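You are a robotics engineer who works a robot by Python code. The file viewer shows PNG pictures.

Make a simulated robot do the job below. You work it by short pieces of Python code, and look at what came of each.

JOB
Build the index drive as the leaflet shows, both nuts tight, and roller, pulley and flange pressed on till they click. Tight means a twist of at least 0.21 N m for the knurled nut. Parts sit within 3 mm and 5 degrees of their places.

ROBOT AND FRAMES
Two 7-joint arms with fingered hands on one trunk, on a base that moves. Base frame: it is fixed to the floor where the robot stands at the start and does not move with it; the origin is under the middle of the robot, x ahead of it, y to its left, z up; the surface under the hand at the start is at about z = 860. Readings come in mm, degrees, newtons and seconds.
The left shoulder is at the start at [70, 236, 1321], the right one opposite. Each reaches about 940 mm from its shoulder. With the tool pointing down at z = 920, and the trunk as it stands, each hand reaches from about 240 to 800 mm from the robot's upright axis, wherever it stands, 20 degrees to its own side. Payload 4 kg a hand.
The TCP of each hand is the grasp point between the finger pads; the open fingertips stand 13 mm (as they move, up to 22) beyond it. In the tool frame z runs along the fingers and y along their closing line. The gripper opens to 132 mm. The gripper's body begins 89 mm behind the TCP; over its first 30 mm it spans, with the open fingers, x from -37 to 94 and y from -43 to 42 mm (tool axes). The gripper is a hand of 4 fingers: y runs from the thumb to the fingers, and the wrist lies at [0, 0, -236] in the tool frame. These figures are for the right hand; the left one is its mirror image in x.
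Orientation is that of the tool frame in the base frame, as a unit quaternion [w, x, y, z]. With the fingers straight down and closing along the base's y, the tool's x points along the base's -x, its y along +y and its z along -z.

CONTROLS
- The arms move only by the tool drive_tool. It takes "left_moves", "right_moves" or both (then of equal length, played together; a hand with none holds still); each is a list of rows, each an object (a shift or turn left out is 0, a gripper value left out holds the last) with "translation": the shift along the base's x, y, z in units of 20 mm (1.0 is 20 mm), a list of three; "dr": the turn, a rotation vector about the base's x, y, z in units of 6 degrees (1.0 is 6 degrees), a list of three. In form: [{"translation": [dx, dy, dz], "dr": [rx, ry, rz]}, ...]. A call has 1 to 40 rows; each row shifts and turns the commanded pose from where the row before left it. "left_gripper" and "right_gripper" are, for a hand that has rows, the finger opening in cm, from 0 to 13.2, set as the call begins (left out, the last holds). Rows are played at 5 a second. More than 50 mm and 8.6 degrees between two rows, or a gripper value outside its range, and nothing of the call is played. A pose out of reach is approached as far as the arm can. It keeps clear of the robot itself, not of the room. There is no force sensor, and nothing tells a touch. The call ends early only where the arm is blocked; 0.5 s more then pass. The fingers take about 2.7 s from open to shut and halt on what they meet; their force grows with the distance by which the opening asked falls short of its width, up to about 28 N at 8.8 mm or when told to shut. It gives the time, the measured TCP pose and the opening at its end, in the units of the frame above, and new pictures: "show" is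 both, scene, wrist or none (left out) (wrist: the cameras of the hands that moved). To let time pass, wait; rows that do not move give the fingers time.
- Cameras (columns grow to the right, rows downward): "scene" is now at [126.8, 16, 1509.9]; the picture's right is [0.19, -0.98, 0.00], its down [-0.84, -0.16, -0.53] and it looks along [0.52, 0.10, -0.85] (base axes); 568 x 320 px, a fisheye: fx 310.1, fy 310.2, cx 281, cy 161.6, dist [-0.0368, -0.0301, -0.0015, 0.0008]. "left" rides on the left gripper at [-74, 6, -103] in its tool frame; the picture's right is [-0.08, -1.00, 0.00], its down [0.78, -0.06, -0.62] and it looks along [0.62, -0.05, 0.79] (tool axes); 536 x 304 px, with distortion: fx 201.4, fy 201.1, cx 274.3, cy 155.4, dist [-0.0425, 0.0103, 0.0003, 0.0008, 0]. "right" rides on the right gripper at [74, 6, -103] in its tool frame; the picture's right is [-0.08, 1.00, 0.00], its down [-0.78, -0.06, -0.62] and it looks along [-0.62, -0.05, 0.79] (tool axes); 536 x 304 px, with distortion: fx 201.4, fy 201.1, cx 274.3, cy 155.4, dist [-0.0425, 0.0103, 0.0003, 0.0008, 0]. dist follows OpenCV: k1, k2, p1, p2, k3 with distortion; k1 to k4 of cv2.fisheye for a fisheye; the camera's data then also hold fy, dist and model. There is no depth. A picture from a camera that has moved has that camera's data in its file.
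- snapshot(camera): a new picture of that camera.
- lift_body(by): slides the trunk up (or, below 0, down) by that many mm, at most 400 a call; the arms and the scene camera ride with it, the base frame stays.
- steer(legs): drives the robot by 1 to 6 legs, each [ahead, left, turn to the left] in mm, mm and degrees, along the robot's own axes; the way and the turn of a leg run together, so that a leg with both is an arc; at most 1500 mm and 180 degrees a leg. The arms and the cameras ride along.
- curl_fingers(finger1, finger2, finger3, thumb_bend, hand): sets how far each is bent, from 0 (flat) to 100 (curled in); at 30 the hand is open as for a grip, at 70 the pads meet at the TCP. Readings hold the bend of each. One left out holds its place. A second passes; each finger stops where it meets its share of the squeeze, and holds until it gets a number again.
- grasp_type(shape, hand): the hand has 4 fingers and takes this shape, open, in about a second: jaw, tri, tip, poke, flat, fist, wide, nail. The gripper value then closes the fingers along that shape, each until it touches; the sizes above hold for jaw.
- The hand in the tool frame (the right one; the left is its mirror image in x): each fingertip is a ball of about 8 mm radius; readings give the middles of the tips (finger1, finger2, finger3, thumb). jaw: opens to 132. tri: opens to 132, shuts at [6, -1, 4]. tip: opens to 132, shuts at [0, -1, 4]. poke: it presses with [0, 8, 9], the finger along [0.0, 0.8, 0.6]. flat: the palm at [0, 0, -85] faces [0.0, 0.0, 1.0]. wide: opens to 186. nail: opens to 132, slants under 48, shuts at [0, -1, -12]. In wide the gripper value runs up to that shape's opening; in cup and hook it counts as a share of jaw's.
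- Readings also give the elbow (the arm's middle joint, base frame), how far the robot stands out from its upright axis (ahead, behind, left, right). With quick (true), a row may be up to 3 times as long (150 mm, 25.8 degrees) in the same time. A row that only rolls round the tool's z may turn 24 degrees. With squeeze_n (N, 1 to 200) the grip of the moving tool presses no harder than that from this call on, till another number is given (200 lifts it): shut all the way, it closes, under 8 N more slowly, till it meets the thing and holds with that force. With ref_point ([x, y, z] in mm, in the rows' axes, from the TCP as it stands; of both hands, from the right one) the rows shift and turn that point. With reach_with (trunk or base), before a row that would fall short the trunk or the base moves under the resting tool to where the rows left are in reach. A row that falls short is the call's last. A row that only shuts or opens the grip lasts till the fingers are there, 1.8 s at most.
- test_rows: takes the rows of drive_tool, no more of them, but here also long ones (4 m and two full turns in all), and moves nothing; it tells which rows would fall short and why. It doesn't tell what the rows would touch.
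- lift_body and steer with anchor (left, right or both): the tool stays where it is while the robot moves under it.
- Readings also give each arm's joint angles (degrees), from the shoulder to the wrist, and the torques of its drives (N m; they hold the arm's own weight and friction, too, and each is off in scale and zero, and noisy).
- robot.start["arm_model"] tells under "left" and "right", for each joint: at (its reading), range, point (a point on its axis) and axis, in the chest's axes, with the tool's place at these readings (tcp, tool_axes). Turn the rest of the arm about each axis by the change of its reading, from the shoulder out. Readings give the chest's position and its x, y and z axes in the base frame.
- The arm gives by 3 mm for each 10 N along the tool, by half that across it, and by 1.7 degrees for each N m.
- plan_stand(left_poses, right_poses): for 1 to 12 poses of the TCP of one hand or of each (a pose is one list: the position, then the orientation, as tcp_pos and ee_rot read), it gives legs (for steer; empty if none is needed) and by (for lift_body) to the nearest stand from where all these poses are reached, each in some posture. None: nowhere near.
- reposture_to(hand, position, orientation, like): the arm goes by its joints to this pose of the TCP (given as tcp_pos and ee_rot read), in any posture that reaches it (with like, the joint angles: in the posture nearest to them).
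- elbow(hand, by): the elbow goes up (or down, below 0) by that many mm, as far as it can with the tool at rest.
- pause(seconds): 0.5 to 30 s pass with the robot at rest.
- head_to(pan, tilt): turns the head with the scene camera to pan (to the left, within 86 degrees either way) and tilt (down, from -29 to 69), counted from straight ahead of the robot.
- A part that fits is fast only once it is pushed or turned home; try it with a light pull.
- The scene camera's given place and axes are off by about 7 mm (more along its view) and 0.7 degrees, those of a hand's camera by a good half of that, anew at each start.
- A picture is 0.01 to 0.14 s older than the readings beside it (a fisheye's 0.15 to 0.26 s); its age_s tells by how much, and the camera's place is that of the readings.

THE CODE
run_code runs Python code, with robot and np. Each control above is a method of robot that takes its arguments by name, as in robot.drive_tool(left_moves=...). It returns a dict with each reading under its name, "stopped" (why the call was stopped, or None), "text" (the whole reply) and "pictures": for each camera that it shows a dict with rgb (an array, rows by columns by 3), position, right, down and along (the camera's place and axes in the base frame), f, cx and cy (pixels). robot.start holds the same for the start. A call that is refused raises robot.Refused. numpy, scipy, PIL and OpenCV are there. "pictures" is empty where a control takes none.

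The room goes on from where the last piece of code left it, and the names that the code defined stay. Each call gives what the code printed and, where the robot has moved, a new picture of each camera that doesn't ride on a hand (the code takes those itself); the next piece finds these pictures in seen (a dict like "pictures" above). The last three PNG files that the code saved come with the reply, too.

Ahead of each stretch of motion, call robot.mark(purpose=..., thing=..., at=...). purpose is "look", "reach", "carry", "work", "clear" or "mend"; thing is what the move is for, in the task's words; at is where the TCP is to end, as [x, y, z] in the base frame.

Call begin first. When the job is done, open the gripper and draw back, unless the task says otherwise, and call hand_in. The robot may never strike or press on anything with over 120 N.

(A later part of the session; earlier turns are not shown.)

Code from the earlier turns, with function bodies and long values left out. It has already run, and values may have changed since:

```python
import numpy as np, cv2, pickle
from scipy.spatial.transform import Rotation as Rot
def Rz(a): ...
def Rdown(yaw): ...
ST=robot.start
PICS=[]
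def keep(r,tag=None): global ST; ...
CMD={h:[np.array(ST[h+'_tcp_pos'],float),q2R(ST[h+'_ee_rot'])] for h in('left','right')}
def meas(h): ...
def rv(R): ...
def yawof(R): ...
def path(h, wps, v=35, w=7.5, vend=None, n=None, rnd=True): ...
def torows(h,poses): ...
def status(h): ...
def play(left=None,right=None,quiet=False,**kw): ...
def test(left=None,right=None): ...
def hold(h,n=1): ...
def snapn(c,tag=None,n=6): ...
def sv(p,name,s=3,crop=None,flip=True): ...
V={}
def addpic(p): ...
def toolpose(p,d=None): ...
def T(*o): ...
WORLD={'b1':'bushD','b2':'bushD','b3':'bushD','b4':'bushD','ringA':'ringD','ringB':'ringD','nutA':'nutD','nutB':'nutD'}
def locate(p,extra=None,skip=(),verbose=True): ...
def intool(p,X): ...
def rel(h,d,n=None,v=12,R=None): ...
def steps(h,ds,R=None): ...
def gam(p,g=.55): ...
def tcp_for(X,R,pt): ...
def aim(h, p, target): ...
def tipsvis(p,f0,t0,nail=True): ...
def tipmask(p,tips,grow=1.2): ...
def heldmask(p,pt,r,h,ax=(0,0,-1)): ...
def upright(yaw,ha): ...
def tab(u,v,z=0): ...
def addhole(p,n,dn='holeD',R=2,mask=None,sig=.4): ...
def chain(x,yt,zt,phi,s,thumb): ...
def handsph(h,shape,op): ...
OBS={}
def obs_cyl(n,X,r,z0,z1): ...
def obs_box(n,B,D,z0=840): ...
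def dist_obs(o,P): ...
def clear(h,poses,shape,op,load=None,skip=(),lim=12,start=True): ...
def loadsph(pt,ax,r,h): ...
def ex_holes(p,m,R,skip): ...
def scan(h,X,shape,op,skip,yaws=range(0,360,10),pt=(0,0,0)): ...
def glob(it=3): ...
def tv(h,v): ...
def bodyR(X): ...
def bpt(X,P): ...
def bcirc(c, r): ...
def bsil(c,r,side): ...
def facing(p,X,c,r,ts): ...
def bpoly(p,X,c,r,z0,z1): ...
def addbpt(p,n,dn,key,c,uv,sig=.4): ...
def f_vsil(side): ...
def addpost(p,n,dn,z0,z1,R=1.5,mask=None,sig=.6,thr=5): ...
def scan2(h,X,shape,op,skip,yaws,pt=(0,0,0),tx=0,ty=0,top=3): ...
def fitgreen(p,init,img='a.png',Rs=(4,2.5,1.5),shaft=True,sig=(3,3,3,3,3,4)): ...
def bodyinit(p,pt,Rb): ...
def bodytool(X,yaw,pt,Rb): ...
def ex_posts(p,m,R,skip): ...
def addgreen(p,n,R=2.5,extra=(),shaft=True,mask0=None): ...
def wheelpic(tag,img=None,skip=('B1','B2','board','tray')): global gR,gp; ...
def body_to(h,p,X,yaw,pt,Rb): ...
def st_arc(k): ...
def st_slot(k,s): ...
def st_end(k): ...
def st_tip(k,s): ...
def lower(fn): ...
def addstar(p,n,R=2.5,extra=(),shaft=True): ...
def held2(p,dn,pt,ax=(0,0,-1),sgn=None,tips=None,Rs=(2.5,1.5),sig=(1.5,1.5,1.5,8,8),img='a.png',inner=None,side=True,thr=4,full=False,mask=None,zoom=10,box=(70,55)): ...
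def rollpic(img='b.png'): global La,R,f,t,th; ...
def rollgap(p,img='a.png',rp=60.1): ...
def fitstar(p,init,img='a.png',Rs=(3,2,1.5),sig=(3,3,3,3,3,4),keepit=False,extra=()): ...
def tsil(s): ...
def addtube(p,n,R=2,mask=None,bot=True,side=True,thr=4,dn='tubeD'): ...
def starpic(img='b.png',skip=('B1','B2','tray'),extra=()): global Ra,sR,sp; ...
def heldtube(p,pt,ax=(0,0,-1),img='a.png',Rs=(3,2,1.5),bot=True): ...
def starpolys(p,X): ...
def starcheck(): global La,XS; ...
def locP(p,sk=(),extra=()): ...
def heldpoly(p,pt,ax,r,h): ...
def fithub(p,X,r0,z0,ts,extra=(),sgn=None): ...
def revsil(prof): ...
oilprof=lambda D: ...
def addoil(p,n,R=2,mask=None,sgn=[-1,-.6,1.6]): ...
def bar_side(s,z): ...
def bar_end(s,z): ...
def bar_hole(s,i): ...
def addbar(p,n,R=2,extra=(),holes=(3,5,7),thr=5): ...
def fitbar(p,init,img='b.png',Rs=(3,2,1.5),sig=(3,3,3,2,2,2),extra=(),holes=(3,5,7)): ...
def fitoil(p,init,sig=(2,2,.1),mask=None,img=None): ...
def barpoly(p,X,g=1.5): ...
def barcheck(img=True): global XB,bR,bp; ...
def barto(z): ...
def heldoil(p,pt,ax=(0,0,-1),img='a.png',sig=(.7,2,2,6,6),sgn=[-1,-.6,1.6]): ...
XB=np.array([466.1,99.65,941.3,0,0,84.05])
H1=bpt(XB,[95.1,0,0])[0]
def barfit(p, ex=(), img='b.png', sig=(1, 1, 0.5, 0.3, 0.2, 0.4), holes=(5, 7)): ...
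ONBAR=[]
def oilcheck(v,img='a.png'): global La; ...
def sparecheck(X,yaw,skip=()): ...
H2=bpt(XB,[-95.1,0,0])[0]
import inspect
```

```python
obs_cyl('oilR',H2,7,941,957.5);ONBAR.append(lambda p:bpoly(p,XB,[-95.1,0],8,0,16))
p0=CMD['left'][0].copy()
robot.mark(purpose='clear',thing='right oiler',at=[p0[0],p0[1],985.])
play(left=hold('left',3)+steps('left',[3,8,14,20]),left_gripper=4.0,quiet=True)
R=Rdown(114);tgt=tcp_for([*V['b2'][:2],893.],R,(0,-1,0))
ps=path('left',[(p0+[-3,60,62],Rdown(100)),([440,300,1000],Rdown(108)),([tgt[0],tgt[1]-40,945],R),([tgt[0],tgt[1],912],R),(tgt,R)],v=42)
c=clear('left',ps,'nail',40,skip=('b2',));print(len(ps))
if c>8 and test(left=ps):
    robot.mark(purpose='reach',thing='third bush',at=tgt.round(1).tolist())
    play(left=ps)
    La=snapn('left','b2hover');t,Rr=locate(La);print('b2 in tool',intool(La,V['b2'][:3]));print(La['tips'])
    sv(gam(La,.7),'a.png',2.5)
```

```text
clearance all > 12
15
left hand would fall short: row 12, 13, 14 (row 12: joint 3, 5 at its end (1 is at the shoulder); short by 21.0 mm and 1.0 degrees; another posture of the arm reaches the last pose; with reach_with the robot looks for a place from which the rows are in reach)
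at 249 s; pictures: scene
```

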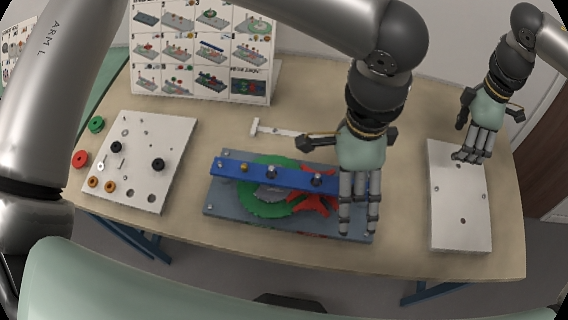

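```python
status('left');print(ST['left_elbow'] if 'left_elbow' in ST else [k for k in ST if 'elbow' in k])
am=robot.start['arm_model']['left'];print(am)
for p in PICS:
    if p['cam']=='left' and 'q' in p and p['id']%3==0: print(p['id'],p['tag'],p['tcp'],round(yawof(p['R'])),np.round(p['q']))
```

```text
left t 249.5 meas [454.4   5.5 984.3] d [ 1.91 -1.29 -0.8 ] dR [0.   0.   0.11] yaw 98.1 grip 40.6 q [ 113.    3. -106.  110.  -68.   16.   31.] tq [15.36, 2.99, 10.25, -4.03, -0.14, 0.07, 0.09]
[473.3, 279.8, 1386.6]
{'at': [-13.84, 144.83, 1.02, 98.13, -58.81, 48.77, -149.65], 'range': [[-66.0, 170.0], [-23.0, 147.0], [-147.0, 147.0], [2.0, 144.0], [-84.0, 84.0], [-115.0, 115.0], [-172.0, 172.0]], 'point': [[65.6, 160.3, 0.7], [65.6, 233.5, 0.8], [85.7, 293.4, 83.7], [163.2, 432.7, 270.0], [436.1, 423.8, 199.5], [466.2, 474.9, 148.1], [466.5, 475.0, 93.1]], 'axis': [[0.0, -1.0, -0.0015], [0.9718, 0.0004, -0.236], [-0.1929, -0.5748, -0.7952], [-0.1186, 0.8182, -0.5626], [-0.3287, -0.567, -0.7553], [-0.8629, 0.5053, -0.0038], [-0.0057, -0.0022, 1.0]], 'slides': [False, False, False, False, False, False, False], 'tcp': [467.5, 475.4, -88.3], 'tool_axes': [[-1.0, 0.0002, -0.0057], [0.0001, 1.0, 0.0022], [0.0057, 0.0022, -1.0]]}
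12 tray1 [600.7 469.6 999.6] 174 [ 123.   62. -125.  100.  -82.   13.   34.]
21 b4lift [422.4 407.6 929.2] 174 [ 118.   78. -125.  140.  -80.   -2.   60.]
24 b4nail [421.6 406.1 904.7] 174 [ 117.   76. -130.  138.  -76.   -6.   59.]
27 b4nail3 [423.2 407.2 873.7] -141 [ 108.   76. -127.  135.  -73.  -11.  101.]
33 b4lift4 [423.7 407.9 904.4] -141 [ 111.   77. -124.  138.  -78.   -7.  103.]
36 h1in [469.6 141.6 882.9] 84 [ 105.   23. -120.  123.  -61.   -2.    6.]
39 b3down [428.7 466.  873.1] 50 [ 110.   85. -127.  130.  -77.   -9.  -81.]
42 h2low [461.3  54.6 895.9] 84 [ 107.    7. -118.  112.  -59.    8.   12.]
45 bushes [465.9 109.4 945.2] 84 [ 114.   17. -117.  122.  -62.   10.   12.]
57 rollDown [571.8 496.  873.8] 72 [ 110.   67. -129.  101.  -69.    4.  -71.]
63 None [572.6 494.3 886.5] 72 [ 111.   67. -128.  101.  -71.    4.  -70.]
66 None [479.2 200.8 911. ] 66 [ 108.   33. -118.  126.  -67.    2.  -18.]
69 None [478.3 200.8 896.1] 66 [ 106.   32. -119.  126.  -66.   -0.  -19.]
72 None [480.3 202.8 902.5] 66 [ 107.   33. -119.  126.  -66.    0.  -19.]
78 None [631.5 503.5 907.7] 80 [ 111.   60. -129.   88.  -70.   11.  -68.]
87 None [ 483.   243.6 1001. ] 84 [ 122.   42. -116.  132.  -72.   14.   -4.]
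90 None [479.2 244.1 990.3] 84 [ 120.   42. -117.  131.  -71.   13.   -4.]
93 None [639.3 564.1 935.9] 84 [ 117.   61. -134.   80.  -72.   16.  -73.]
96 None [450.2 -43.3 992.9] 84 [ 112.   -5. -104.  100.  -71.   21.   15.]
99 None [493.4 458.2 896.2] 116 [ 118.   75. -132.  121.  -74.   -2.  -15.]
102 None [460.4  57.4 972.6] 84 [ 112.   10. -108.  113.  -70.   18.   12.]
105 None [620.9 435.4 894.1] 162 [ 109.   56. -128.   96.  -67.    9.   26.]
108 None [470.3 139.9 970.2] 96 [ 114.   25. -112.  124.  -68.   12.   20.]
111 None [552.8 390.5 897.5] 122 [ 113.   58. -130.  114.  -67.    3.   -0.]
117 None [501.5 322.7 986.9] 92 [ 123.   54. -123.  129.  -74.   11.  -11.]
123 None [500.8 321.8 986. ] 92 [ 123.   54. -123.  129.  -74.   11.  -11.]
129 None [500.7 321.8 986.1] 92 [ 123.   54. -123.  129.  -74.   11.  -11.]
132 None [474.2 194.1 954.2] 88 [ 114.   33. -116.  129.  -68.    8.    7.]
135 None [474.4 193.5 940.8] 88 [ 113.   32. -118.  128.  -66.    6.    6.]
138 None [558.6 450.9 901.8] 177 [ 112.   66. -126.  109.  -72.    3.   43.]
141 None [454.8   7.2 950.9] 98 [ 110.    2. -109.  110.  -66.   13.   31.]
144 None [452.6   6.  939.6] 98 [ 109.    1. -110.  109.  -65.   11.   31.]
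at 249 s; pictures: none, as the robot has not moved
```

```python
p0=CMD['left'][0].copy()
def plan(b,yaw,via,zend=873,v=42):
    R=Rdown(yaw);tgt=tcp_for([*V[b][:2],zend],R,(0,-1,0))
    w=[(np.array(q[:3],float),Rdown(q[3])) for q in via]+[([tgt[0],tgt[1],905],R),(tgt,R)]
    return path('left',w,v=v)
for b,yaw in(('b2',114),('b1',132),('b2',104),('b1',120)):
  for via in([(455,200,990,104),(450,300,985,108),(440,440,925,yaw)],[(470,200,990,104),(490,300,985,108),(480,460,925,yaw)]):
    print(b,yaw,via[-1],end=' ');test(left=plan(b,yaw,via))
```

```text
b2 114 (440, 440, 925, 114) left hand would fall short: row 13 (row 13: joint 3, 5 at its end (1 is at the shoulder); short by 27.0 mm and 0.0 degrees; another posture of the arm reaches the last pose; with reach_with the robot looks for a place from which the rows are in reach)
b2 114 (480, 460, 925, 114) left hand would fall short: row 14 (row 14: joint 3, 5 at its end (1 is at the shoulder); short by 15.0 mm and 0.0 degrees; another posture of the arm reaches the last pose; with reach_with the robot looks for a place from which the rows are in reach)
b1 132 (440, 440, 925, 132) left hand would fall short: row 13, 14, 15 (row 13: joint 3, 5 at its end (1 is at the shoulder); short by 8.0 mm and 0.0 degrees; another posture of the arm reaches the last pose; with reach_with the robot looks for a place from which the rows are in reach)
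b1 132 (480, 460, 925, 132) left hand would fall short: row 14, 15 (row 14: joint 3, 5 at its end (1 is at the shoulder); short by 18.0 mm and 0.0 degrees; another posture of the arm reaches the last pose; with reach_with the robot looks for a place from which the rows are in reach)
b2 104 (440, 440, 925, 104) left hand would fall short: row 13 (row 13: joint 3, 5 at its end (1 is at the shoulder); short by 27.0 mm and 0.0 degrees; another posture of the arm reaches the last pose; with reach_with the robot looks for a place from which the rows are in reach)
b2 104 (480, 460, 925, 104) left hand would fall short: row 14 (row 14: joint 3, 5 at its end (1 is at the shoulder); short by 15.0 mm and 0.0 degrees; another posture of the arm reaches the last pose; with reach_with the robot looks for a place from which the rows are in reach)
b1 120 (440, 440, 925, 120) left hand would fall short: row 13, 14, 15 (row 13: joint 3, 5 at its end (1 is at the shoulder); short by 8.0 mm and 0.0 degrees; another posture of the arm reaches the last pose; with reach_with the robot looks for a place from which the rows are in reach)
b1 120 (480, 460, 925, 120) left hand would fall short: row 14, 15 (row 14: joint 3, 5 at its end (1 is at the shoulder); short by 19.0 mm and 0.0 degrees; another posture of the arm reaches the last pose; with reach_with the robot looks for a place from which the rows are in reach)
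at 249 s; pictures: scene
```

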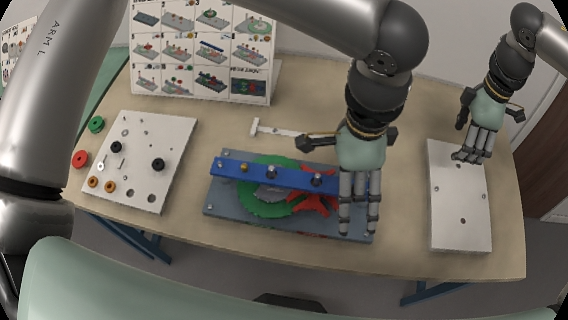

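```python
print({k:v for k,v in ST.items() if 'chest' in k})
def FK(h,q,ch=None):
    m=robot.start['arm_model'][h];R=np.eye(3);t=np.zeros(3);el=None
    for i in range(7):
        a=np.array(m['axis'][i]);a/=np.linalg.norm(a);P=np.array(m['point'][i]);Ri=Rot.from_rotvec(a*np.radians(q[i]-m['at'][i])).as_matrix()
        if i==3: el=t+R@P
        t=t+R@(P-Ri@P);R=R@Ri
    c,Rc=ch or chest()
    return c+Rc@(t+R@np.array(m['tcp'])),Rc@R@np.array(m['tool_axes']).T,c+Rc@el
def chest():
    ax=[k for k in ST if 'chest' in k and 'position' not in k]
    Rc=np.array([ST[k] for k in ax]).reshape(3,3).T
    return np.array(ST['chest position'],float),Rc
print(chest());f=FK('left',ST['left_joint angles']);print(f[0],yawof(f[1]),f[2],meas('left')[0])
```

```text
{'chest position': [64.4, 95.3, 1259.5], 'chest axes': [[0.9949, -0.1006, -0.0037], [0.1006, 0.9949, 0.0014], [0.0036, -0.0017, 1.0]]}
(array([  64.4,   95.3, 1259.5]), array([[ 0.99,  0.1 ,  0.  ],
       [-0.1 ,  0.99, -0.  ],
       [-0.  ,  0.  ,  1.  ]]))
[451.5    4.66 985.68] 98.08474367047508 [ 474.32  276.18 1388.95] [454.4   5.5 984.3]
at 249 s; pictures: none, as the robot has not moved
```

```python
from scipy.optimize import least_squares
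def IK(h,p,R,q0,fix=None,bounds=True):
    rg=np.array(robot.start['arm_model'][h]['range']);q0=np.array(q0,float)
    def r(q):
        t,Rr,e=FK(h,q);o=np.r_[t-p,3*rv(Rr@R.T),.002*(q-q0)]
        if fix: o=np.r_[o,5*(q[fix[0]]-fix[1])]
        return o
    s=least_squares(r,np.clip(q0,rg[:,0]+.1,rg[:,1]-.1),bounds=(rg[:,0],rg[:,1]) if bounds else (-1e3,1e3));return s.x,np.linalg.norm(r(s.x)[:6])
for nm,P,yaw in(('b3',[428.7,466,873],50),('b2',[434.8,525.3,873],114),('b2h',[434.8,525.3,905],114),('b1',[441,585,873],132),('b1h',[441,585,905],132),('red',[503,668,873],132)):
    print(nm)
    for j2 in(60,70,80,90,100,110,120,130):
        q,e=IK('left',np.array(P),Rdown(yaw),[110,j2,-127,130,-77,-9,-20],fix=(1,j2),bounds=False);print('  ',q.round(0),round(e,2),FK('left',q)[2].round(0))
```

```text
b3
   [ 149.   60. -185.  131.  -44.   -3.  -78.] 0.0 [ 298.  610. 1392.]
   [ 150.   70. -179.  130.  -55.   -5.  -80.] 0.0 [ 273.  637. 1349.]
   [ 145.   80. -167.  130.  -67.   -7.  -82.] 0.0 [ 251.  654. 1299.]
   [ 75.  89. -90. 130. -76. -10. -85.] 5.8 [ 222.  663. 1252.]
   [ 185.  100. -193.  128.  -89.  -13.  -85.] 0.0 [ 223.  657. 1197.]
   [ 180.  110. -181.  127. -101.  -17.  -85.] 0.0 [ 217.  643. 1142.]
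   [ 181.  120. -175.  126. -113.  -20.  -85.] 0.0 [ 217.  619. 1091.]
   [ 184.  130. -169.  125. -126.  -24.  -84.] 0.0 [ 225.  586. 1045.]
b2
   [ 157.   60. -198.  125.  -40.    2.  -24.] 0.0 [ 275.  616. 1402.]
   [ 164.   70. -197.  124.  -52.   -1.  -27.] 0.0 [ 245.  643. 1360.]
   [ 177.   80. -201.  123.  -65.   -4.  -30.] 0.0 [ 219.  660. 1309.]
   [ 75.  91. -90. 121. -78.  -7. -31.] 6.01 [ 214.  664. 1254.]
   [ 152.  100. -160.  121.  -88.  -11.  -34.] 0.0 [ 191.  663. 1204.]
   [ 165.  110. -164.  119. -100.  -16.  -35.] 0.0 [ 187.  649. 1147.]
   [ 173.  120. -162.  118. -113.  -22.  -35.] 0.0 [ 193.  625. 1094.]
   [ 180.  130. -159.  116. -126.  -27.  -33.] 0.0 [ 208.  591. 1046.]
b2h
   [ 166.   60. -200.  127.  -45.    5.  -24.] 0.0 [ 251.  619. 1414.]
   [ 175.   70. -200.  126.  -58.    2.  -26.] 0.0 [ 226.  645. 1367.]
   [ 191.   80. -208.  125.  -71.   -1.  -29.] 0.0 [ 206.  662. 1312.]
   [ 82.  91. -90. 122. -85.  -4. -29.] 8.37 [ 214.  665. 1258.]
   [ 152.  100. -153.  123.  -93.   -8.  -32.] 0.0 [ 191.  664. 1207.]
   [ 169.  110. -161.  121. -106.  -13.  -32.] 0.0 [ 194.  649. 1149.]
   [ 177.  120. -160.  120. -119.  -18.  -32.] 0.0 [ 206.  624. 1096.]
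   [ 185.  130. -157.  118. -133.  -23.  -29.] 0.0 [ 227.  589. 1050.]
b1
   [ 161.   60. -206.  117.  -37.    8.  -14.] 0.0 [ 262.  619. 1406.]
   [ 173.   70. -207.  116.  -51.    4.  -19.] 0.0 [ 227.  646. 1362.]
   [ 198.   80. -222.  114.  -65.   -0.  -23.] 0.0 [ 198.  664. 1307.]
   [ 76.  92. -91. 110. -80.  -4. -24.] 13.23 [ 209.  665. 1256.]
   [ 131.  100. -139.  112.  -85.   -9.  -28.] 0.0 [ 174.  666. 1217.]
   [ 157.  110. -153.  110.  -99.  -16.  -30.] 0.0 [ 172.  652. 1153.]
   [ 169.  120. -154.  107. -112.  -24.  -30.] 0.0 [ 182.  628. 1097.]
   [ 179.  130. -151.  105. -127.  -32.  -28.] 0.0 [ 205.  594. 1049.]
b1h
   [ 171.   60. -209.  118.  -43.   10.  -15.] 0.0 [ 237.  622. 1415.]
   [ 183.   70. -211.  117.  -57.    6.  -19.] 0.0 [ 207.  649. 1367.]
   [ 215.   80. -230.  116.  -73.    1.  -23.] 0.0 [ 184.  666. 1303.]
   [ 82.  92. -91. 111. -87.  -2. -23.] 15.64 [ 208.  665. 1258.]
   [ 129.  100. -131.  113.  -90.   -7.  -26.] 0.0 [ 172.  667. 1222.]
   [ 160.  110. -150.  111. -105.  -14.  -28.] 0.0 [ 177.  652. 1154.]
   [ 174.  120. -152.  109. -119.  -22.  -27.] 0.0 [ 195.  627. 1098.]
   [ 185.  130. -150.  107. -135.  -29.  -23.] 0.0 [ 225.  592. 1053.]
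red
   [ 148.   60. -198.   95.  -35.   21.  -22.] 0.0 [ 297.  613. 1385.]
   [ 152.   70. -189.   93.  -51.   16.  -30.] 0.0 [ 266.  639. 1348.]
   [ 153.   80. -178.   91.  -64.    9.  -37.] 0.0 [ 243.  655. 1302.]
   [ 78.  90. -92.  89. -75.   0. -42.] 3.71 [ 221.  663. 1254.]
   [ 184.  100. -185.   85.  -88.  -10.  -47.] 0.0 [ 223.  658. 1201.]
   [ 185.  110. -173.   81. -100.  -21.  -49.] 0.0 [ 227.  643. 1150.]
   [ 191.  120. -163.   77. -112.  -35.  -50.] 0.0 [ 245.  619. 1104.]
   [ 200.  130. -154.   71. -129.  -51.  -45.] 0.0 [ 280.  585. 1071.]
at 249 s; pictures: none, as the robot has not moved
```

```python
RG=np.array(robot.start['arm_model']['left']['range'])
def IKm(h,p,R,q0,ch):
    rg=np.array(robot.start['arm_model'][h]['range']);mid=rg.mean(1);hw=(rg[:,1]-rg[:,0])/2;q0=np.array(q0,float)
    def r(q):
        t,Rr,e=FK(h,q,ch);m=(hw-abs(q-mid))[:6];return np.r_[t-p,3*rv(Rr@R.T),.08*np.maximum(0,35-m)**2/35,.001*(q-q0)]
    s=least_squares(r,q0,max_nfev=60);q=s.x;return q,(hw-abs(q-mid))[:6].min(),np.linalg.norm(r(q)[:6])
def chs(dx,dy,dh,dz):
    c,Rc=chest();b=np.array([59.5,97.5,0]);return Rz(dh)@(c-b)+b+[dx,dy,dz],Rz(dh)@Rc
TG={'b2':([435,525,873],114),'b2h':([435,525,930],114),'b1':([441,585,873],132),'b1h':([441,585,930],132),'red':([503,668,865],90),'redh':([503,668,940],90),'green':([623,668,865],90),'wB':([486,578,875],90),'shL':([470,142,1010],90),'sL':([481,244,1000],90),'sR':([451,-44,1000],90),'sRl':([451,-44,945],90)}
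for cfg in[(0,0,0,0),(0,0,0,60),(0,0,0,140),(0,0,0,-60),(0,0,8,0),(0,0,14,0),(0,0,8,60),(0,0,14,60),(0,60,0,0),(0,100,0,0),(0,100,0,60),(-60,0,0,0),(-60,0,0,60),(-60,60,0,60)]:
    ch=chs(*cfg);o=[]
    for n,(P,y) in TG.items():
        q,m,e=IKm('left',np.array(P,float),Rdown(y),[113,50 if P[1]>300 else 10,-120,115,-68,5,0],ch);o.append('%s %.0f%s'%(n,m,'!' if e>1.5 else ''))
    print(cfg,' '.join(o))
```

```text
(0, 0, 0, 0) b2 20 b2h 17 b1 29 b1h 25 red 10 redh -5 green 17 wB 7 shL 18 sL 12 sR 17 sRl 16
(0, 0, 0, 60) b2 19 b2h 21 b1 32 b1h 29 red 22 redh 7 green 23 wB 19 shL 19 sL 14 sR 16 sRl 15
(0, 0, 0, 140) b2 33 b2h 23 b1 33 b1h 32 red 33 redh 22 green 30 wB 32 shL 24 sL 20 sR 15 sRl 14
(0, 0, 0, -60) b2 16 b2h 15 b1 25 b1h 23 red -2 redh -15 green 10 wB 30 shL 18 sL 13 sR 18 sRl 17
(0, 0, 8, 0) b2 12 b2h 5 b1 11 b1h 2 red 15 redh 6 green 18 wB 14 shL 24 sL 19 sR 9 sRl 8
(0, 0, 14, 0) b2 16 b2h 11 b1 15 b1h 9 red 17 redh 11 green 18 wB 17 shL 29 sL 24 sR 3 sRl 2
(0, 0, 8, 60) b2 20 b2h 12 b1 20 b1h 11 red 23 redh 13 green 22 wB 21 shL 26 sL 21 sR 8 sRl 7
(0, 0, 14, 60) b2 21 b2h 16 b1 21 b1h 15 red 23 redh 16 green 21 wB 22 shL 28 sL 25 sR 2 sRl 1
(0, 60, 0, 0) b2 8 b2h -1 b1 21 b1h 18 red 10 redh -4 green 17 wB 9 shL 24 sL 16 sR 8 sRl 7
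(0, 100, 0, 0) b2 11 b2h 4 b1 8 b1h -3 red 11 redh -2 green 17 wB 11 shL 29 sL 19 sR 1 sRl 1
(0, 100, 0, 60) b2 19 b2h 11 b1 19 b1h 8 red 21 redh 8 green 23 wB 20 shL 28 sL 21 sR 1 sRl -0
(-60, 0, 0, 0) b2 10 b2h 1 b1 9 b1h -2 red 14 redh 4 green 16 wB 12 shL 24 sL 19 sR 17 sRl 16
(-60, 0, 0, 60) b2 20 b2h 11 b1 20 b1h 9 red 23 redh 12 green 17 wB 21 shL 24 sL 20 sR 16 sRl 15
(-60, 60, 0, 60) b2 20 b2h 13 b1 20 b1h 11 red 22 redh 12 green 23 wB 21 shL 25 sL 23 sR 7 sRl 6
at 249 s; pictures: none, as the robot has not moved
```

```python
def tour(pts,dz):
    ps=[(CMD['left'][0]-[0,0,dz],CMD['left'][1])]+[(np.array([x,y,z-dz],float),Rdown(w)) for x,y,z,w in pts]
    t=robot.test_rows(left_moves=torows('left',ps))['text'];return t.split('\n')[0][:190]
T1=[(455,200,990,104),(450,300,985,108),(436,480,925,114),(435,525,905,114),(435,525,873,114),(435,525,905,114),(450,300,1000,100),(462,57,1000,84),(462,57,940,84),(462,57,990,84),(450,300,985,108),(440,540,925,132),(441,585,905,132),(441,585,873,132),(441,585,905,132),(460,300,1000,100),(470,142,1000,84),(470,142,940,84),(470,142,990,84),(480,300,985,90),(486,578,905,90),(486,578,875,90),(486,578,905,90),(480,300,985,90),(451,-44,985,84),(451,-44,940,84)]
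T2=[(480,300,985,90),(503,620,930,90),(503,668,905,90),(503,668,865,90),(503,668,930,90),(480,300,1010,90),(462,57,1010,84),(462,57,965,84),(462,57,1010,84),(480,300,1000,90),(623,620,930,90),(623,668,865,90),(623,668,930,90),(480,300,1010,90),(470,142,1010,84),(470,142,965,84),(470,142,1000,84),(490,300,990,84),(543,547,905,84),(543,547,880,84),(543,547,905,84),(481,244,990,84)]
for dz in(60,100,140,180,220):
    print(dz,tour(T1,dz));print('   ',tour(T2,dz))
```

```text
60 every row is in reach
    every row is in reach
100 every row is in reach
    every row is in reach
140 every row is in reach
    every row is in reach
180 every row is in reach
    every row is in reach
220 every row is in reach
    every row is in reach
at 249 s; pictures: scene
```

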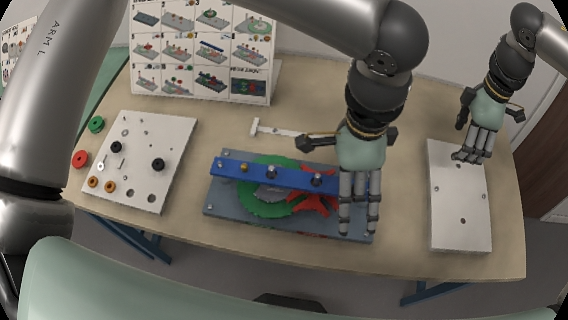

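```python
dv={h:meas(h)[0]-CMD[h][0] for h in('left','right')}
R=Rdown(114);tgt=tcp_for([*V['b2'][:2],893.],R,(0,-1,0))
robot.mark(purpose='reach',thing='third bush',at=tgt.round(1).tolist())
r=robot.lift_body(by=110,anchor='both');keep(r);print(r['stopped'],ST['chest position'])
for h in('left','right'): status(h)
p0=CMD['left'][0].copy()
ps=path('left',[(p0+[-1,60,6],Rdown(100)),([447,300,990],Rdown(108)),([tgt[0]+2,tgt[1]-45,932],R),([tgt[0],tgt[1],908],R),(tgt,R)],v=42)
c=clear('left',ps,'nail',40,skip=('b2',));print(len(ps))
if np.linalg.norm(meas('left')[0]-p0)<6 and c>8 and test(left=ps):
    play(left=ps)
    La=snapn('left','b2hover');t,Rr=locate(La);print('b2 in tool',intool(La,V['b2'][:3]));print(La['tips'])
    sv(gam(La,.7),'a.png',2.5)
```

```text
None [64.0, 95.3, 1369.3]
left t 251.7 meas [455.2   5.2 982.9] d [ 2.71 -1.59 -2.2 ] dR [0.16 0.01 0.11] yaw 98.1 grip 40.6 q [ 102.   -1. -116.  105.  -61.    5.   29.] tq [16.11, 2.24, 10.65, -1.78, -0.14, 0.1, 0.16]
right t 251.7 meas [ 539.9 -240.8 1009. ] d [-0.1 -0.8 -1. ] dR [ 0.33 -0.06  0.1 ] yaw 83.8 grip 63.4 q [ 110.   46. -128.  105.  -64.    9.  -33.] tq [17.03, -2.06, 7.25, -2.19, 0.1, -0.26, 0.05]
clearance all > 12
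15
every row is in reach
left t 255.7 meas [435.8 521.9 891.2] d [ 1.89 -3.04 -1.8 ] dR [ 0.22  0.13 -0.08] yaw 113.9 grip 40.6 q [  95.   86. -128.  115.  -59.  -13.  -35.] tq [6.44, -2.09, 9.45, 1.58, -0.2, -0.12, 0.14]
solve: N 6 M 264 rms 0.54 it 4
tool [436.34 523.23 891.28] fit-cmd [ 2.42 -1.71 -1.72] [0.08 0.13 0.02] sd [0.04 0.04 0.08 0.03 0.03 0.02] d [-0.44  0.81 -0.09 -0.04  0.07  0.04]
b2 in tool [-2.53  0.51  7.33]
[[-23.5 101.3 -11.4]
 [  0.   28.1 -11.5]
 [ 23.2 102.1 -12.4]
 [ -0.1 -30.4 -13.6]]
at 256 s; pictures: scene, a.png
```

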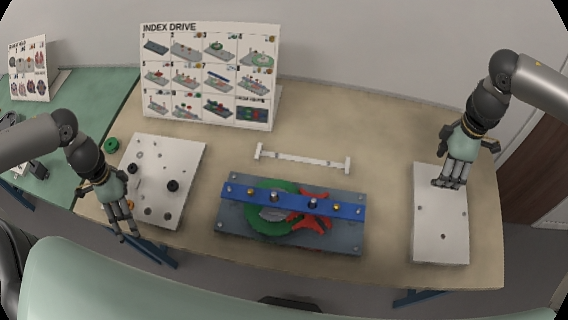

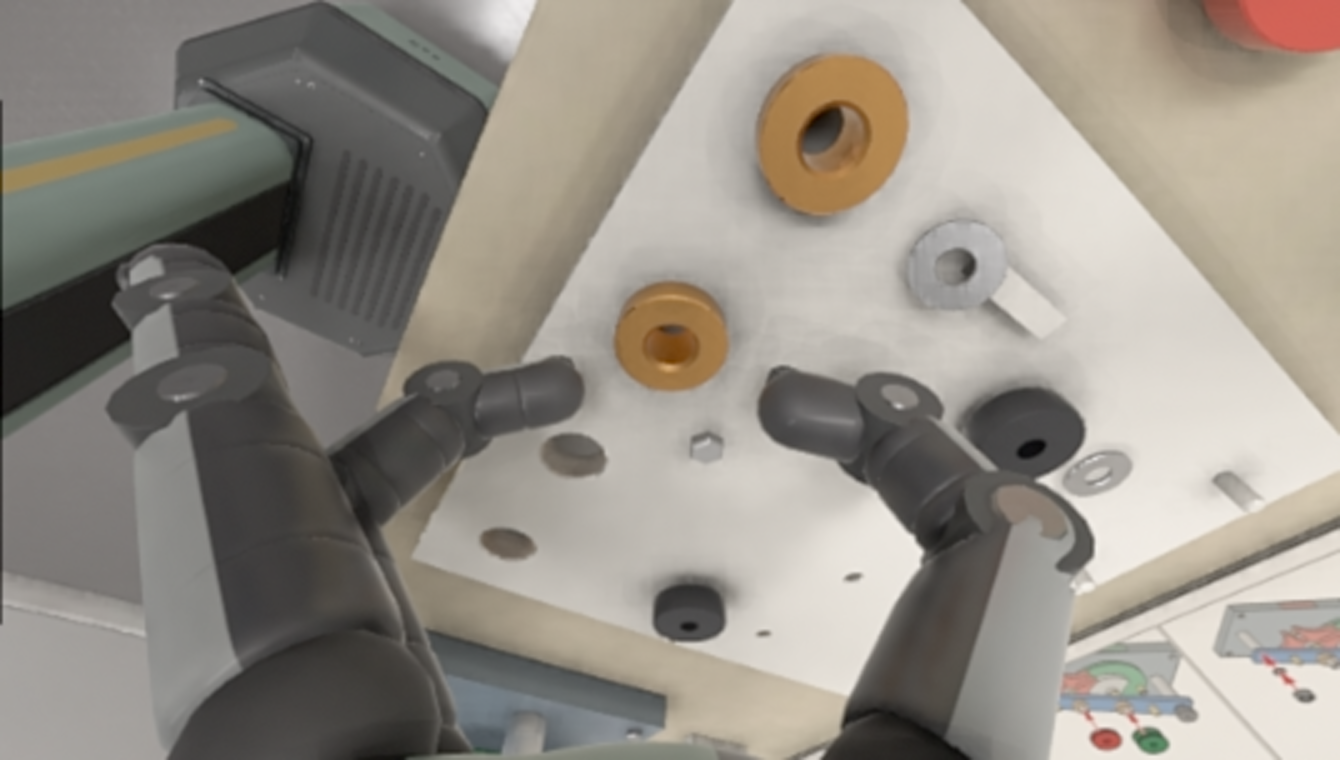

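```python
tgt=tcp_for([*V['b2'][:2],873.2],R,(0,-.7,0));c=aim('left',La,tgt);print(c,CMD['left'][0])
robot.mark(purpose='reach',thing='third bush',at=tgt.round(1).tolist())
play(left=path('left',[(np.r_[c[:2],c[2]+8],R),(c,R)],n=4))
La=snapn('left','b2down');t,Rr=locate(La);print('b2 in tool',intool(La,V['b2'][:3]));print(La['tips'])
f,t_=tipsvis(La,La['tips'][1],La['tips'][3])
sv(gam(La,.7),'a.png',6,(180,70,360,200))
```

```text
[431.76 526.77 874.92] [433.91 524.94 893.  ]
left t 256.9 meas [435.1 525.  872.1] d [ 3.34 -1.77 -2.82] dR [ 0.22  0.13 -0.08] yaw 113.9 grip 40.7 q [  93.   85. -129.  113.  -55.  -14.  -36.] tq [6.43, -1.8, 8.67, 1.65, -0.06, -0.01, 0.17]
solve: N 6 M 238 rms 0.59 it 4
tool [434.45 526.   873.12] fit-cmd [ 2.69 -0.77 -1.8 ] [0.1  0.16 0.03] sd [0.05 0.03 0.07 0.03 0.03 0.03] d [-0.45  0.76  1.02 -0.09  0.02  0.06]
b2 in tool [  0.72  -0.06 -10.84]
[[-23.5 101.3 -11.4]
 [  0.   28.1 -11.5]
 [ 23.2 102.1 -12.4]
 [ -0.1 -30.4 -13.6]]
tips [ -0.01  27.88 -10.32] [ -0.12 -29.97 -12.02] z 883.49 885.09 gap 40.84 mid -0.30
at 257 s; pictures: scene, a.png
```

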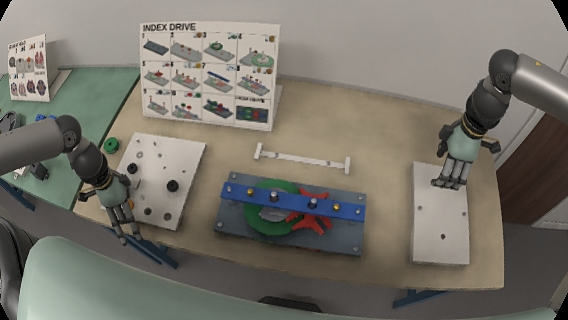

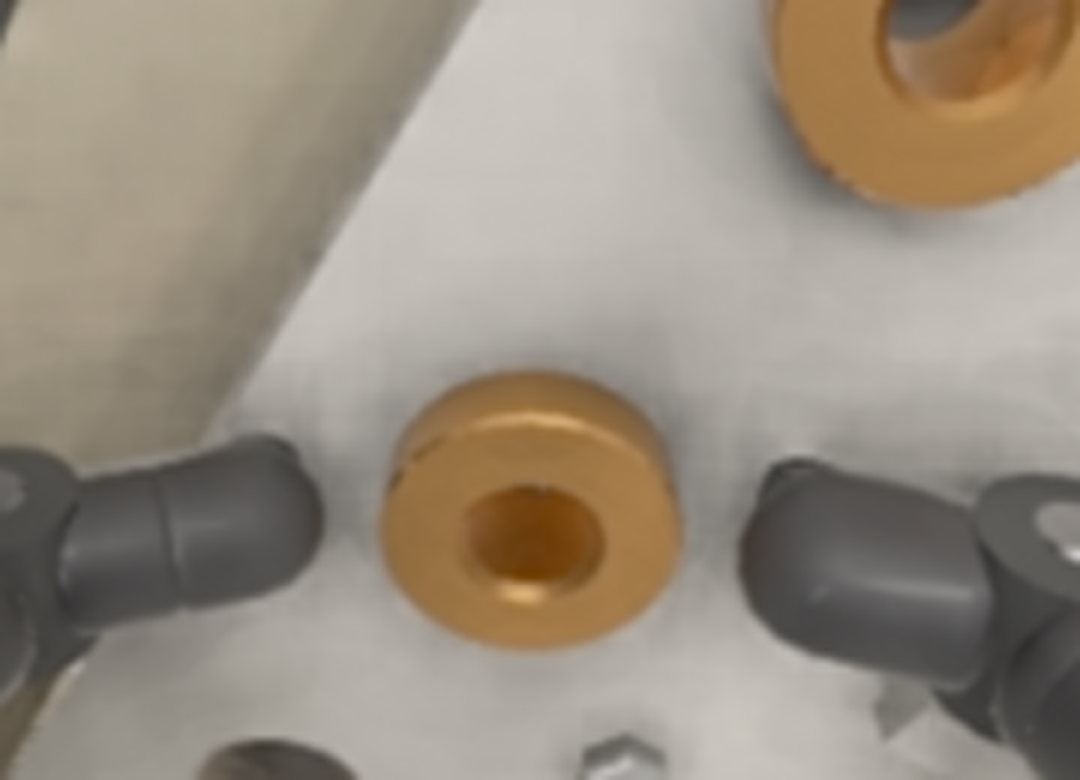

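```python
L0=La;pt0,ax0=held2(L0,'bushD',intool(L0,V['b2'][:3]),inner=1,img=None,tips=[f,t_])
print('bias',pt0-intool(L0,V['b2'][:3]),np.degrees((ax0-toolpose(L0)[1].T@[0,0,1])[:2]))
play(left=hold('left',7),left_gripper=0,squeeze_n=8)
print(np.array(ST['left_fingertips']))
if 20<ST['left_grip_width']<31:
    WORLD.pop('b2',None)
    robot.mark(purpose='carry',thing='third bush',at=[461.7,57.1,985.])
    play(left=steps('left',[1,2,4,6,8,8,6]))
    La=snapn('left','b2lift');addpic(La);print(La['tips'])
    f,t_=tipsvis(La,La['tips'][1],La['tips'][3])
    pt,ax=held2(La,'bushD',(-.5,-3.2,-8),(0,-.19,-.98),inner=1,tips=[f,t_],Rs=(4,2.5,1.5))
```

```text
solve: N 5 M 54 rms 0.29 it 3
held top in tool [  0.46  -0.16 -11.19] axis tool deg [ 0.79 -0.21] bottom [ 0.34 -0.12 -2.52] | world [434.81 525.62 884.31   0.67  -0.74] sd [0.15 0.25 0.39 0.99 0.88]
bias [-0.25 -0.1  -0.35] [ 0.95 -0.31]
left t 259.0 meas [434.8 525.1 871.9] d [ 3.04 -1.67 -3.02] dR [ 0.16  0.03 -0.08] yaw 113.9 grip 24.0 q [  93.   85. -129.  113.  -55.  -14.  -36.] tq [7.1, -0.71, 9.07, 0.86, -0.15, -0.17, 0.12]
[[-22.7  88.2  -1.2]
 [  0.2  19.2 -11.4]
 [ 22.6  83.9   0.3]
 [ -0.5 -23.5 -13.2]]
left t 260.8 meas [433.8 526.2 907.9] d [ 2.04 -0.57 -2.02] dR [ 0.16  0.03 -0.08] yaw 113.9 grip 22.1 q [  96.   88. -125.  117.  -63.  -13.  -35.] tq [6.19, -3.35, 9.96, 0.88, -0.16, 0.07, 0.14]
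[[-22.9  77.9   3.7]
 [  0.2  18.3 -10.4]
 [ 23.   76.6   4.6]
 [ -0.2 -23.  -12. ]]
tips [  0.2   17.84 -10.06] [ -0.21 -23.23 -11.68] z 918.27 919.92 gap 24.07 mid -1.95
solve: N 5 M 46 rms 0.44 it 5
held top in tool [ 0.42 -3.15 -7.31] axis tool deg [ -1.61 -10.52] bottom [ 0.67 -1.56  1.21] | world [437.2  527.69 915.53   9.06   5.69] sd [0.16 0.31 0.52 1.24 1.2 ]
at 261 s; pictures: scene, a.png
```

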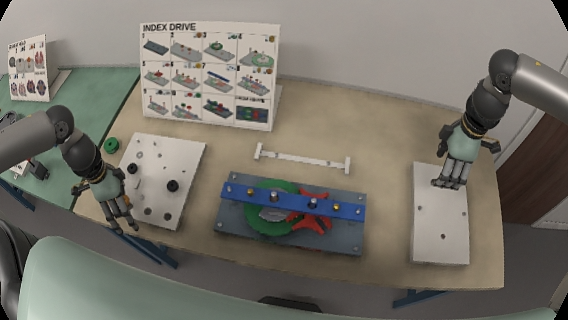

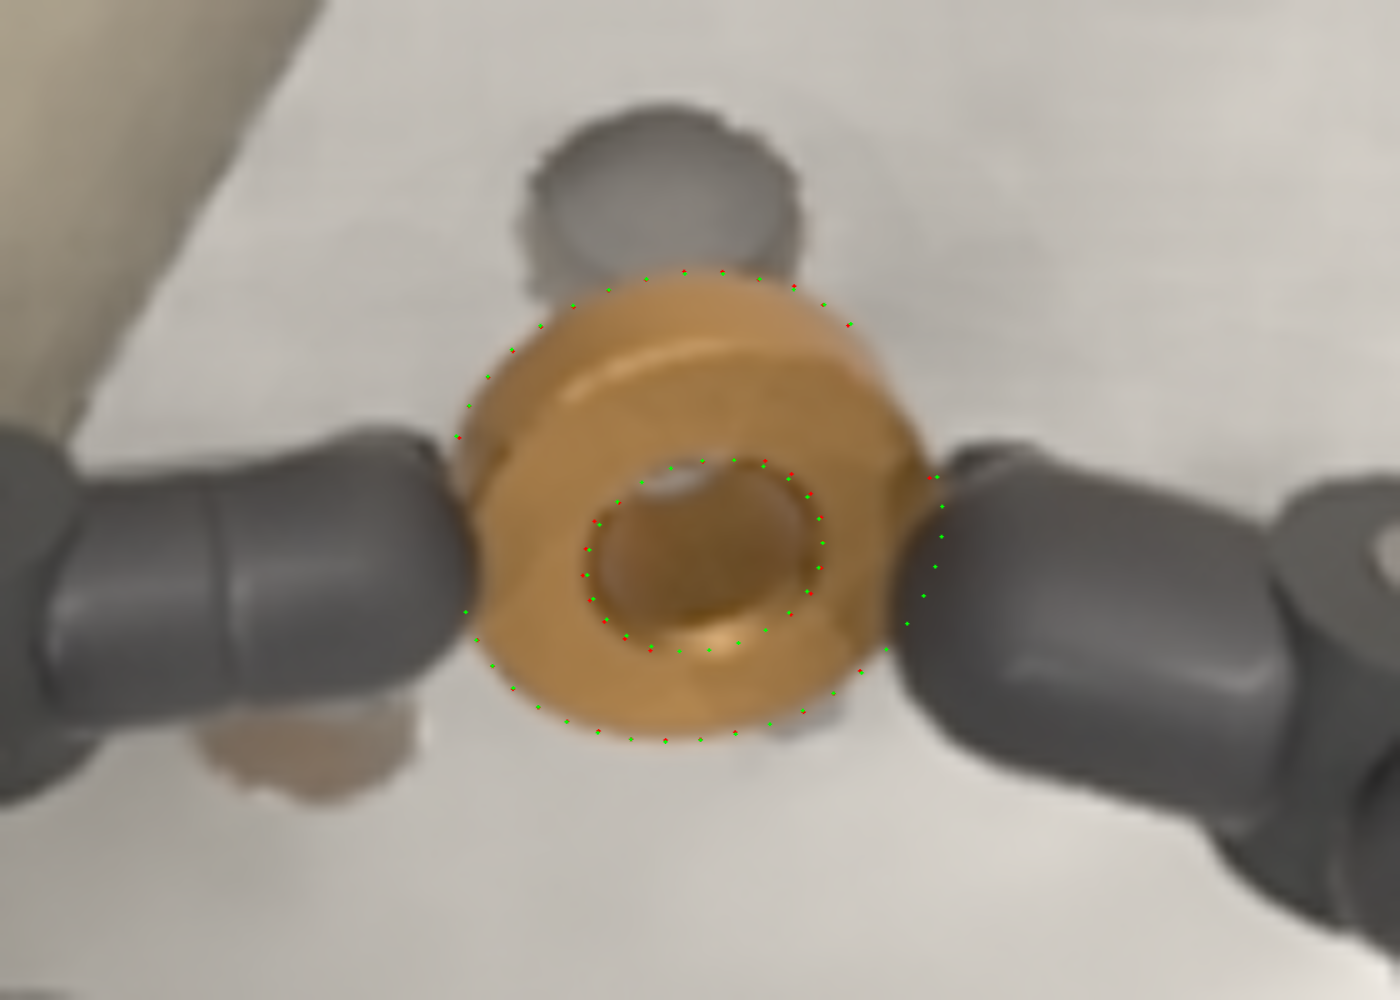

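```python
OBS.pop('b2',None)
PT=np.array([.6,-3.1,-7.1]);AX=np.array([np.sin(np.radians(-1.7)),np.sin(np.radians(-10.4)),0]);AX[2]=-np.sqrt(1-AX@AX)
SR=np.array([461.7,57.15,965.3]);SG=np.array([470.55,142.05,965.3])
Ru=upright(84,AX);tgt=tcp_for(SR+[0,0,18+6],Ru,PT)
SP=np.array([s for x in(-23,23) for s in chain(x,77,4.5,-20,1,0)],float)
ld=np.vstack([loadsph(PT,AX,15,18)[:1]*[1,1,1,1],[[*(PT-AX*13),10]],SP])
ps=path('left',[([440,480,945],upright(110,AX*[.3,.3,1])),([460,320,1008],upright(96,AX)),([tgt[0]+3,tgt[1]+45,1008],Ru),(tgt+[-2,.5,9],Ru),(tgt+[-2,.5,1],Ru)],v=42)
c=clear('left',ps,'nail',23,load=ld,skip=('tray',));print(len(ps))
fin=tcp_for([*SR[:2],949.6],Ru,PT);clear('left',[(fin,Ru)],'nail',23,load=SP,start=False);clear('left',[(fin,Ru)],'nail',40,start=False)
if test(left=ps+[(fin,Ru)]):
    robot.mark(purpose='carry',thing='third bush',at=tgt.round(1).tolist())
    play(left=ps)
    La=snapn('left','bushRhover');addpic(La)
    f,t_=tipsvis(La,La['tips'][1],La['tips'][3])
    X=barfit(La,[heldpoly(La,PT,AX,16,18)]);print(X)
    pt,ax=held2(La,'bushD',PT,AX,inner=1,tips=[f,t_],Rs=(2.5,1.5))
    print('shaft top in tool',intool(La,SR),'bush bottom world',toolpose(La)[0]+toolpose(La)[1]@(PT-AX*18))
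```

```text
clearance {'rshaft': (np.float64(0.8), 14, [1.0, -1.0, 2.0])}
14
clearance {'rshaft': (np.float64(1.5), 0, [0.0, -22.0, -12.0]), 'bar': (np.float64(0.4), 0, [0.0, 19.0, -11.0])}
clearance {'rshaft': (np.float64(9.8), 0, [0.0, -30.0, -12.0]), 'bar': (np.float64(5.0), 0, [0.0, 28.0, -11.0])}
every row is in reach
left t 264.7 meas [459.6  59.8 979.8] d [ 1.57  1.15 -2.98] dR [ 0.15  0.24 -0.01] yaw 83.8 grip 21.7 q [  99.    5. -114.  117.  -71.  -12.   20.] tq [15.57, 1.4, 10.26, -0.54, -0.23, -0.26, 0.12]
tips [ 0.18 18.18 -9.17] [ -0.2  -22.8  -12.02] z 986.71 996.79 gap 23.98 mid -1.57
solve: N 6 M 28 rms 0.30 it 3
tool [459.84  59.18 981.53] fit-cmd [ 1.81  0.53 -1.25] [ 0.11  0.17 -0.  ] sd [0.23 0.45 0.3  0.08 0.08 0.08] d [-0.58  0.09  0.61  0.   -0.    0.  ]
solve: N 6 M 43 rms 0.64 it 5
bar world [466.14  99.84 940.6   -0.     0.17  83.89] sd [0.12 0.12 0.33 0.29 0.13 0.09] | in tool [-39.79   5.4   41.91] axis [ -1.96 -10.14] dir 179.91
[466.14  99.84 940.6   -0.     0.17  83.89]
solve: N 5 M 40 rms 0.44 it 4
held top in tool [ 0.68 -2.72 -7.28] axis tool deg [-0.46 -9.91] bottom [ 0.75 -1.22  1.26] | world [461.12  58.12 989.15  -0.4   -1.3 ] sd [0.13 0.33 0.54 1.32 1.06]
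shaft top in tool [ 2.33  0.84 16.27] bush bottom world [461.48  58.2  971.04]
at 265 s; pictures: scene, b.png, a.png
```

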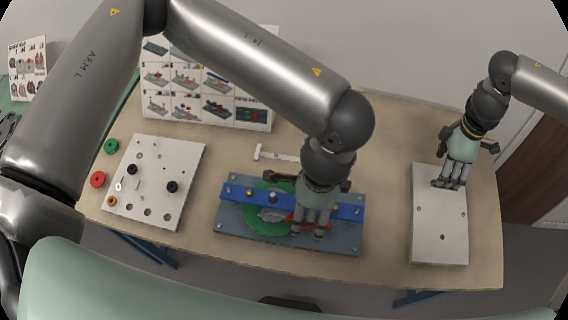

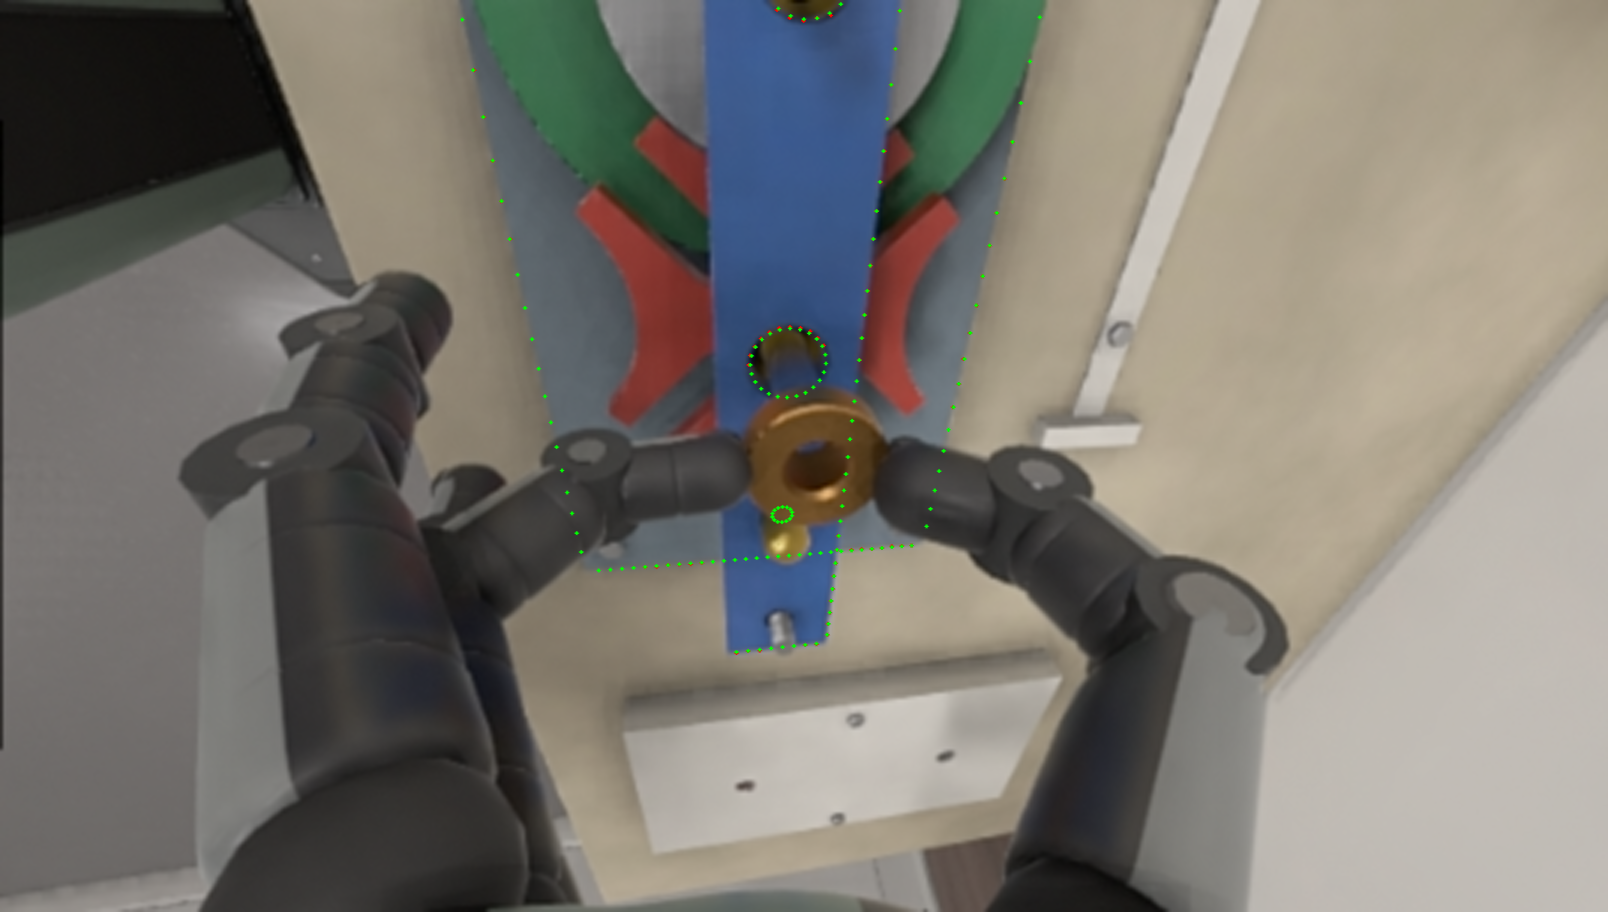

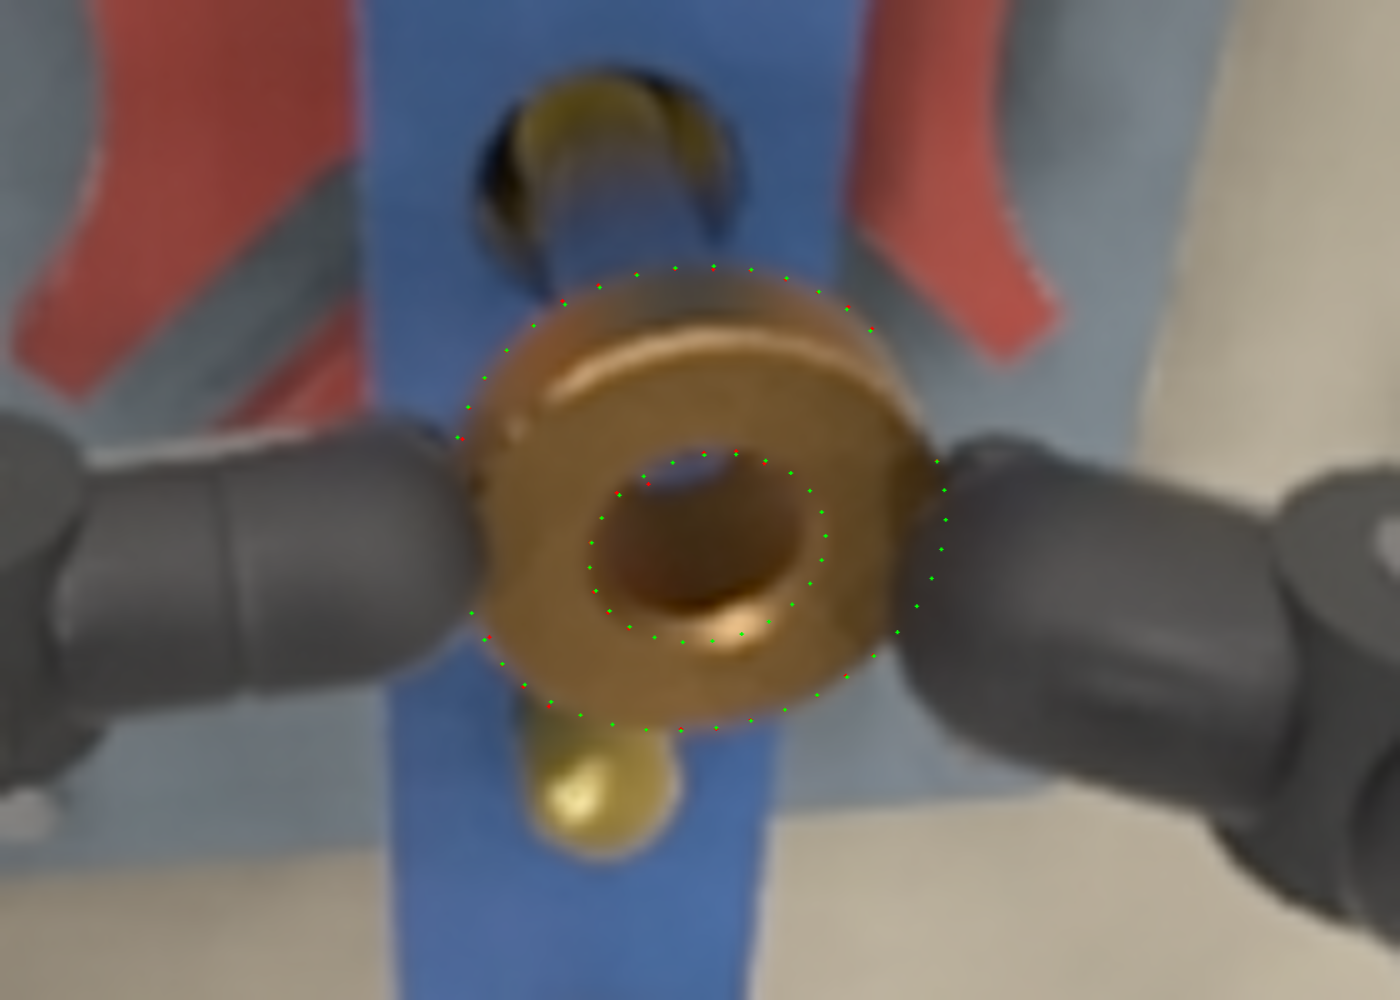

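```python
PT=np.array([.75,-2.85,-7.05]);AX=np.array([np.sin(np.radians(-1.2)),np.sin(np.radians(-10.)),0]);AX[2]=-np.sqrt(1-AX@AX)
def bushcheck(S,img='a.png',fit=True):
    global La
    La=snapn('left');addpic(La);X=barfit(La,[heldpoly(La,PT,AX,16,18)],img=None);t,R=toolpose(La)
    if fit:
        f,t_=tipsvis(La,La['tips'][1],La['tips'][3]);held2(La,'bushD',PT,AX,inner=1,tips=[f,t_],Rs=(2.5,1.5),img=img)
    b=t+R@(PT-AX*18);print('nominal bottom',b,'top',t+R@PT,'shaft-bottom',S-b,'hole',bpt(X,[42.6*np.sign(S[1]-100),0,0])[0]);return S-b
play(left=rel('left',[.3,-.9,-4],n=2))
e=bushcheck(SR)
```

```text
left t 265.4 meas [460.2  57.1 976.8] d [ 1.87 -0.65 -1.98] dR [ 0.23  0.16 -0.  ] yaw 83.8 grip 21.7 q [  98.    5. -114.  116.  -71.  -12.   20.] tq [15.22, 0.57, 10.38, -0.85, -0.23, -0.28, 0.12]
solve: N 6 M 27 rms 0.33 it 3
tool [459.68  57.5  976.75] fit-cmd [ 1.35 -0.25 -2.02] [0.17 0.14 0.01] sd [0.23 0.45 0.3  0.08 0.08 0.08] d [-0.49  0.06  0.31  0.01  0.01 -0.  ]
solve: N 6 M 37 rms 0.30 it 3
bar world [465.92 100.33 941.38   0.01   0.08  83.93] sd [0.14 0.24 0.41 0.28 0.13 0.09] | in tool [-42.08   4.71  36.5 ] axis [ -1.93 -10.19] dir 179.88
tips [ 0.18 18.2  -9.08] [  0.39 -22.83 -11.37] z 982.44 991.99 gap 24.03 mid -1.57
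solve: N 5 M 40 rms 0.39 it 3
held top in tool [ 0.67 -2.63 -7.23] axis tool deg [-0.71 -9.27] bottom [ 0.78 -1.23  1.32] | world [460.88  56.46 984.32  -1.04  -1.05] sd [0.13 0.34 0.54 1.29 1.  ]
nominal bottom [461.21  56.55 966.17] top [461.12  56.35 984.17] shaft-bottom [ 0.49  0.6  -0.87] hole [461.42  57.97 941.44]
at 265 s; pictures: scene, a.png
```

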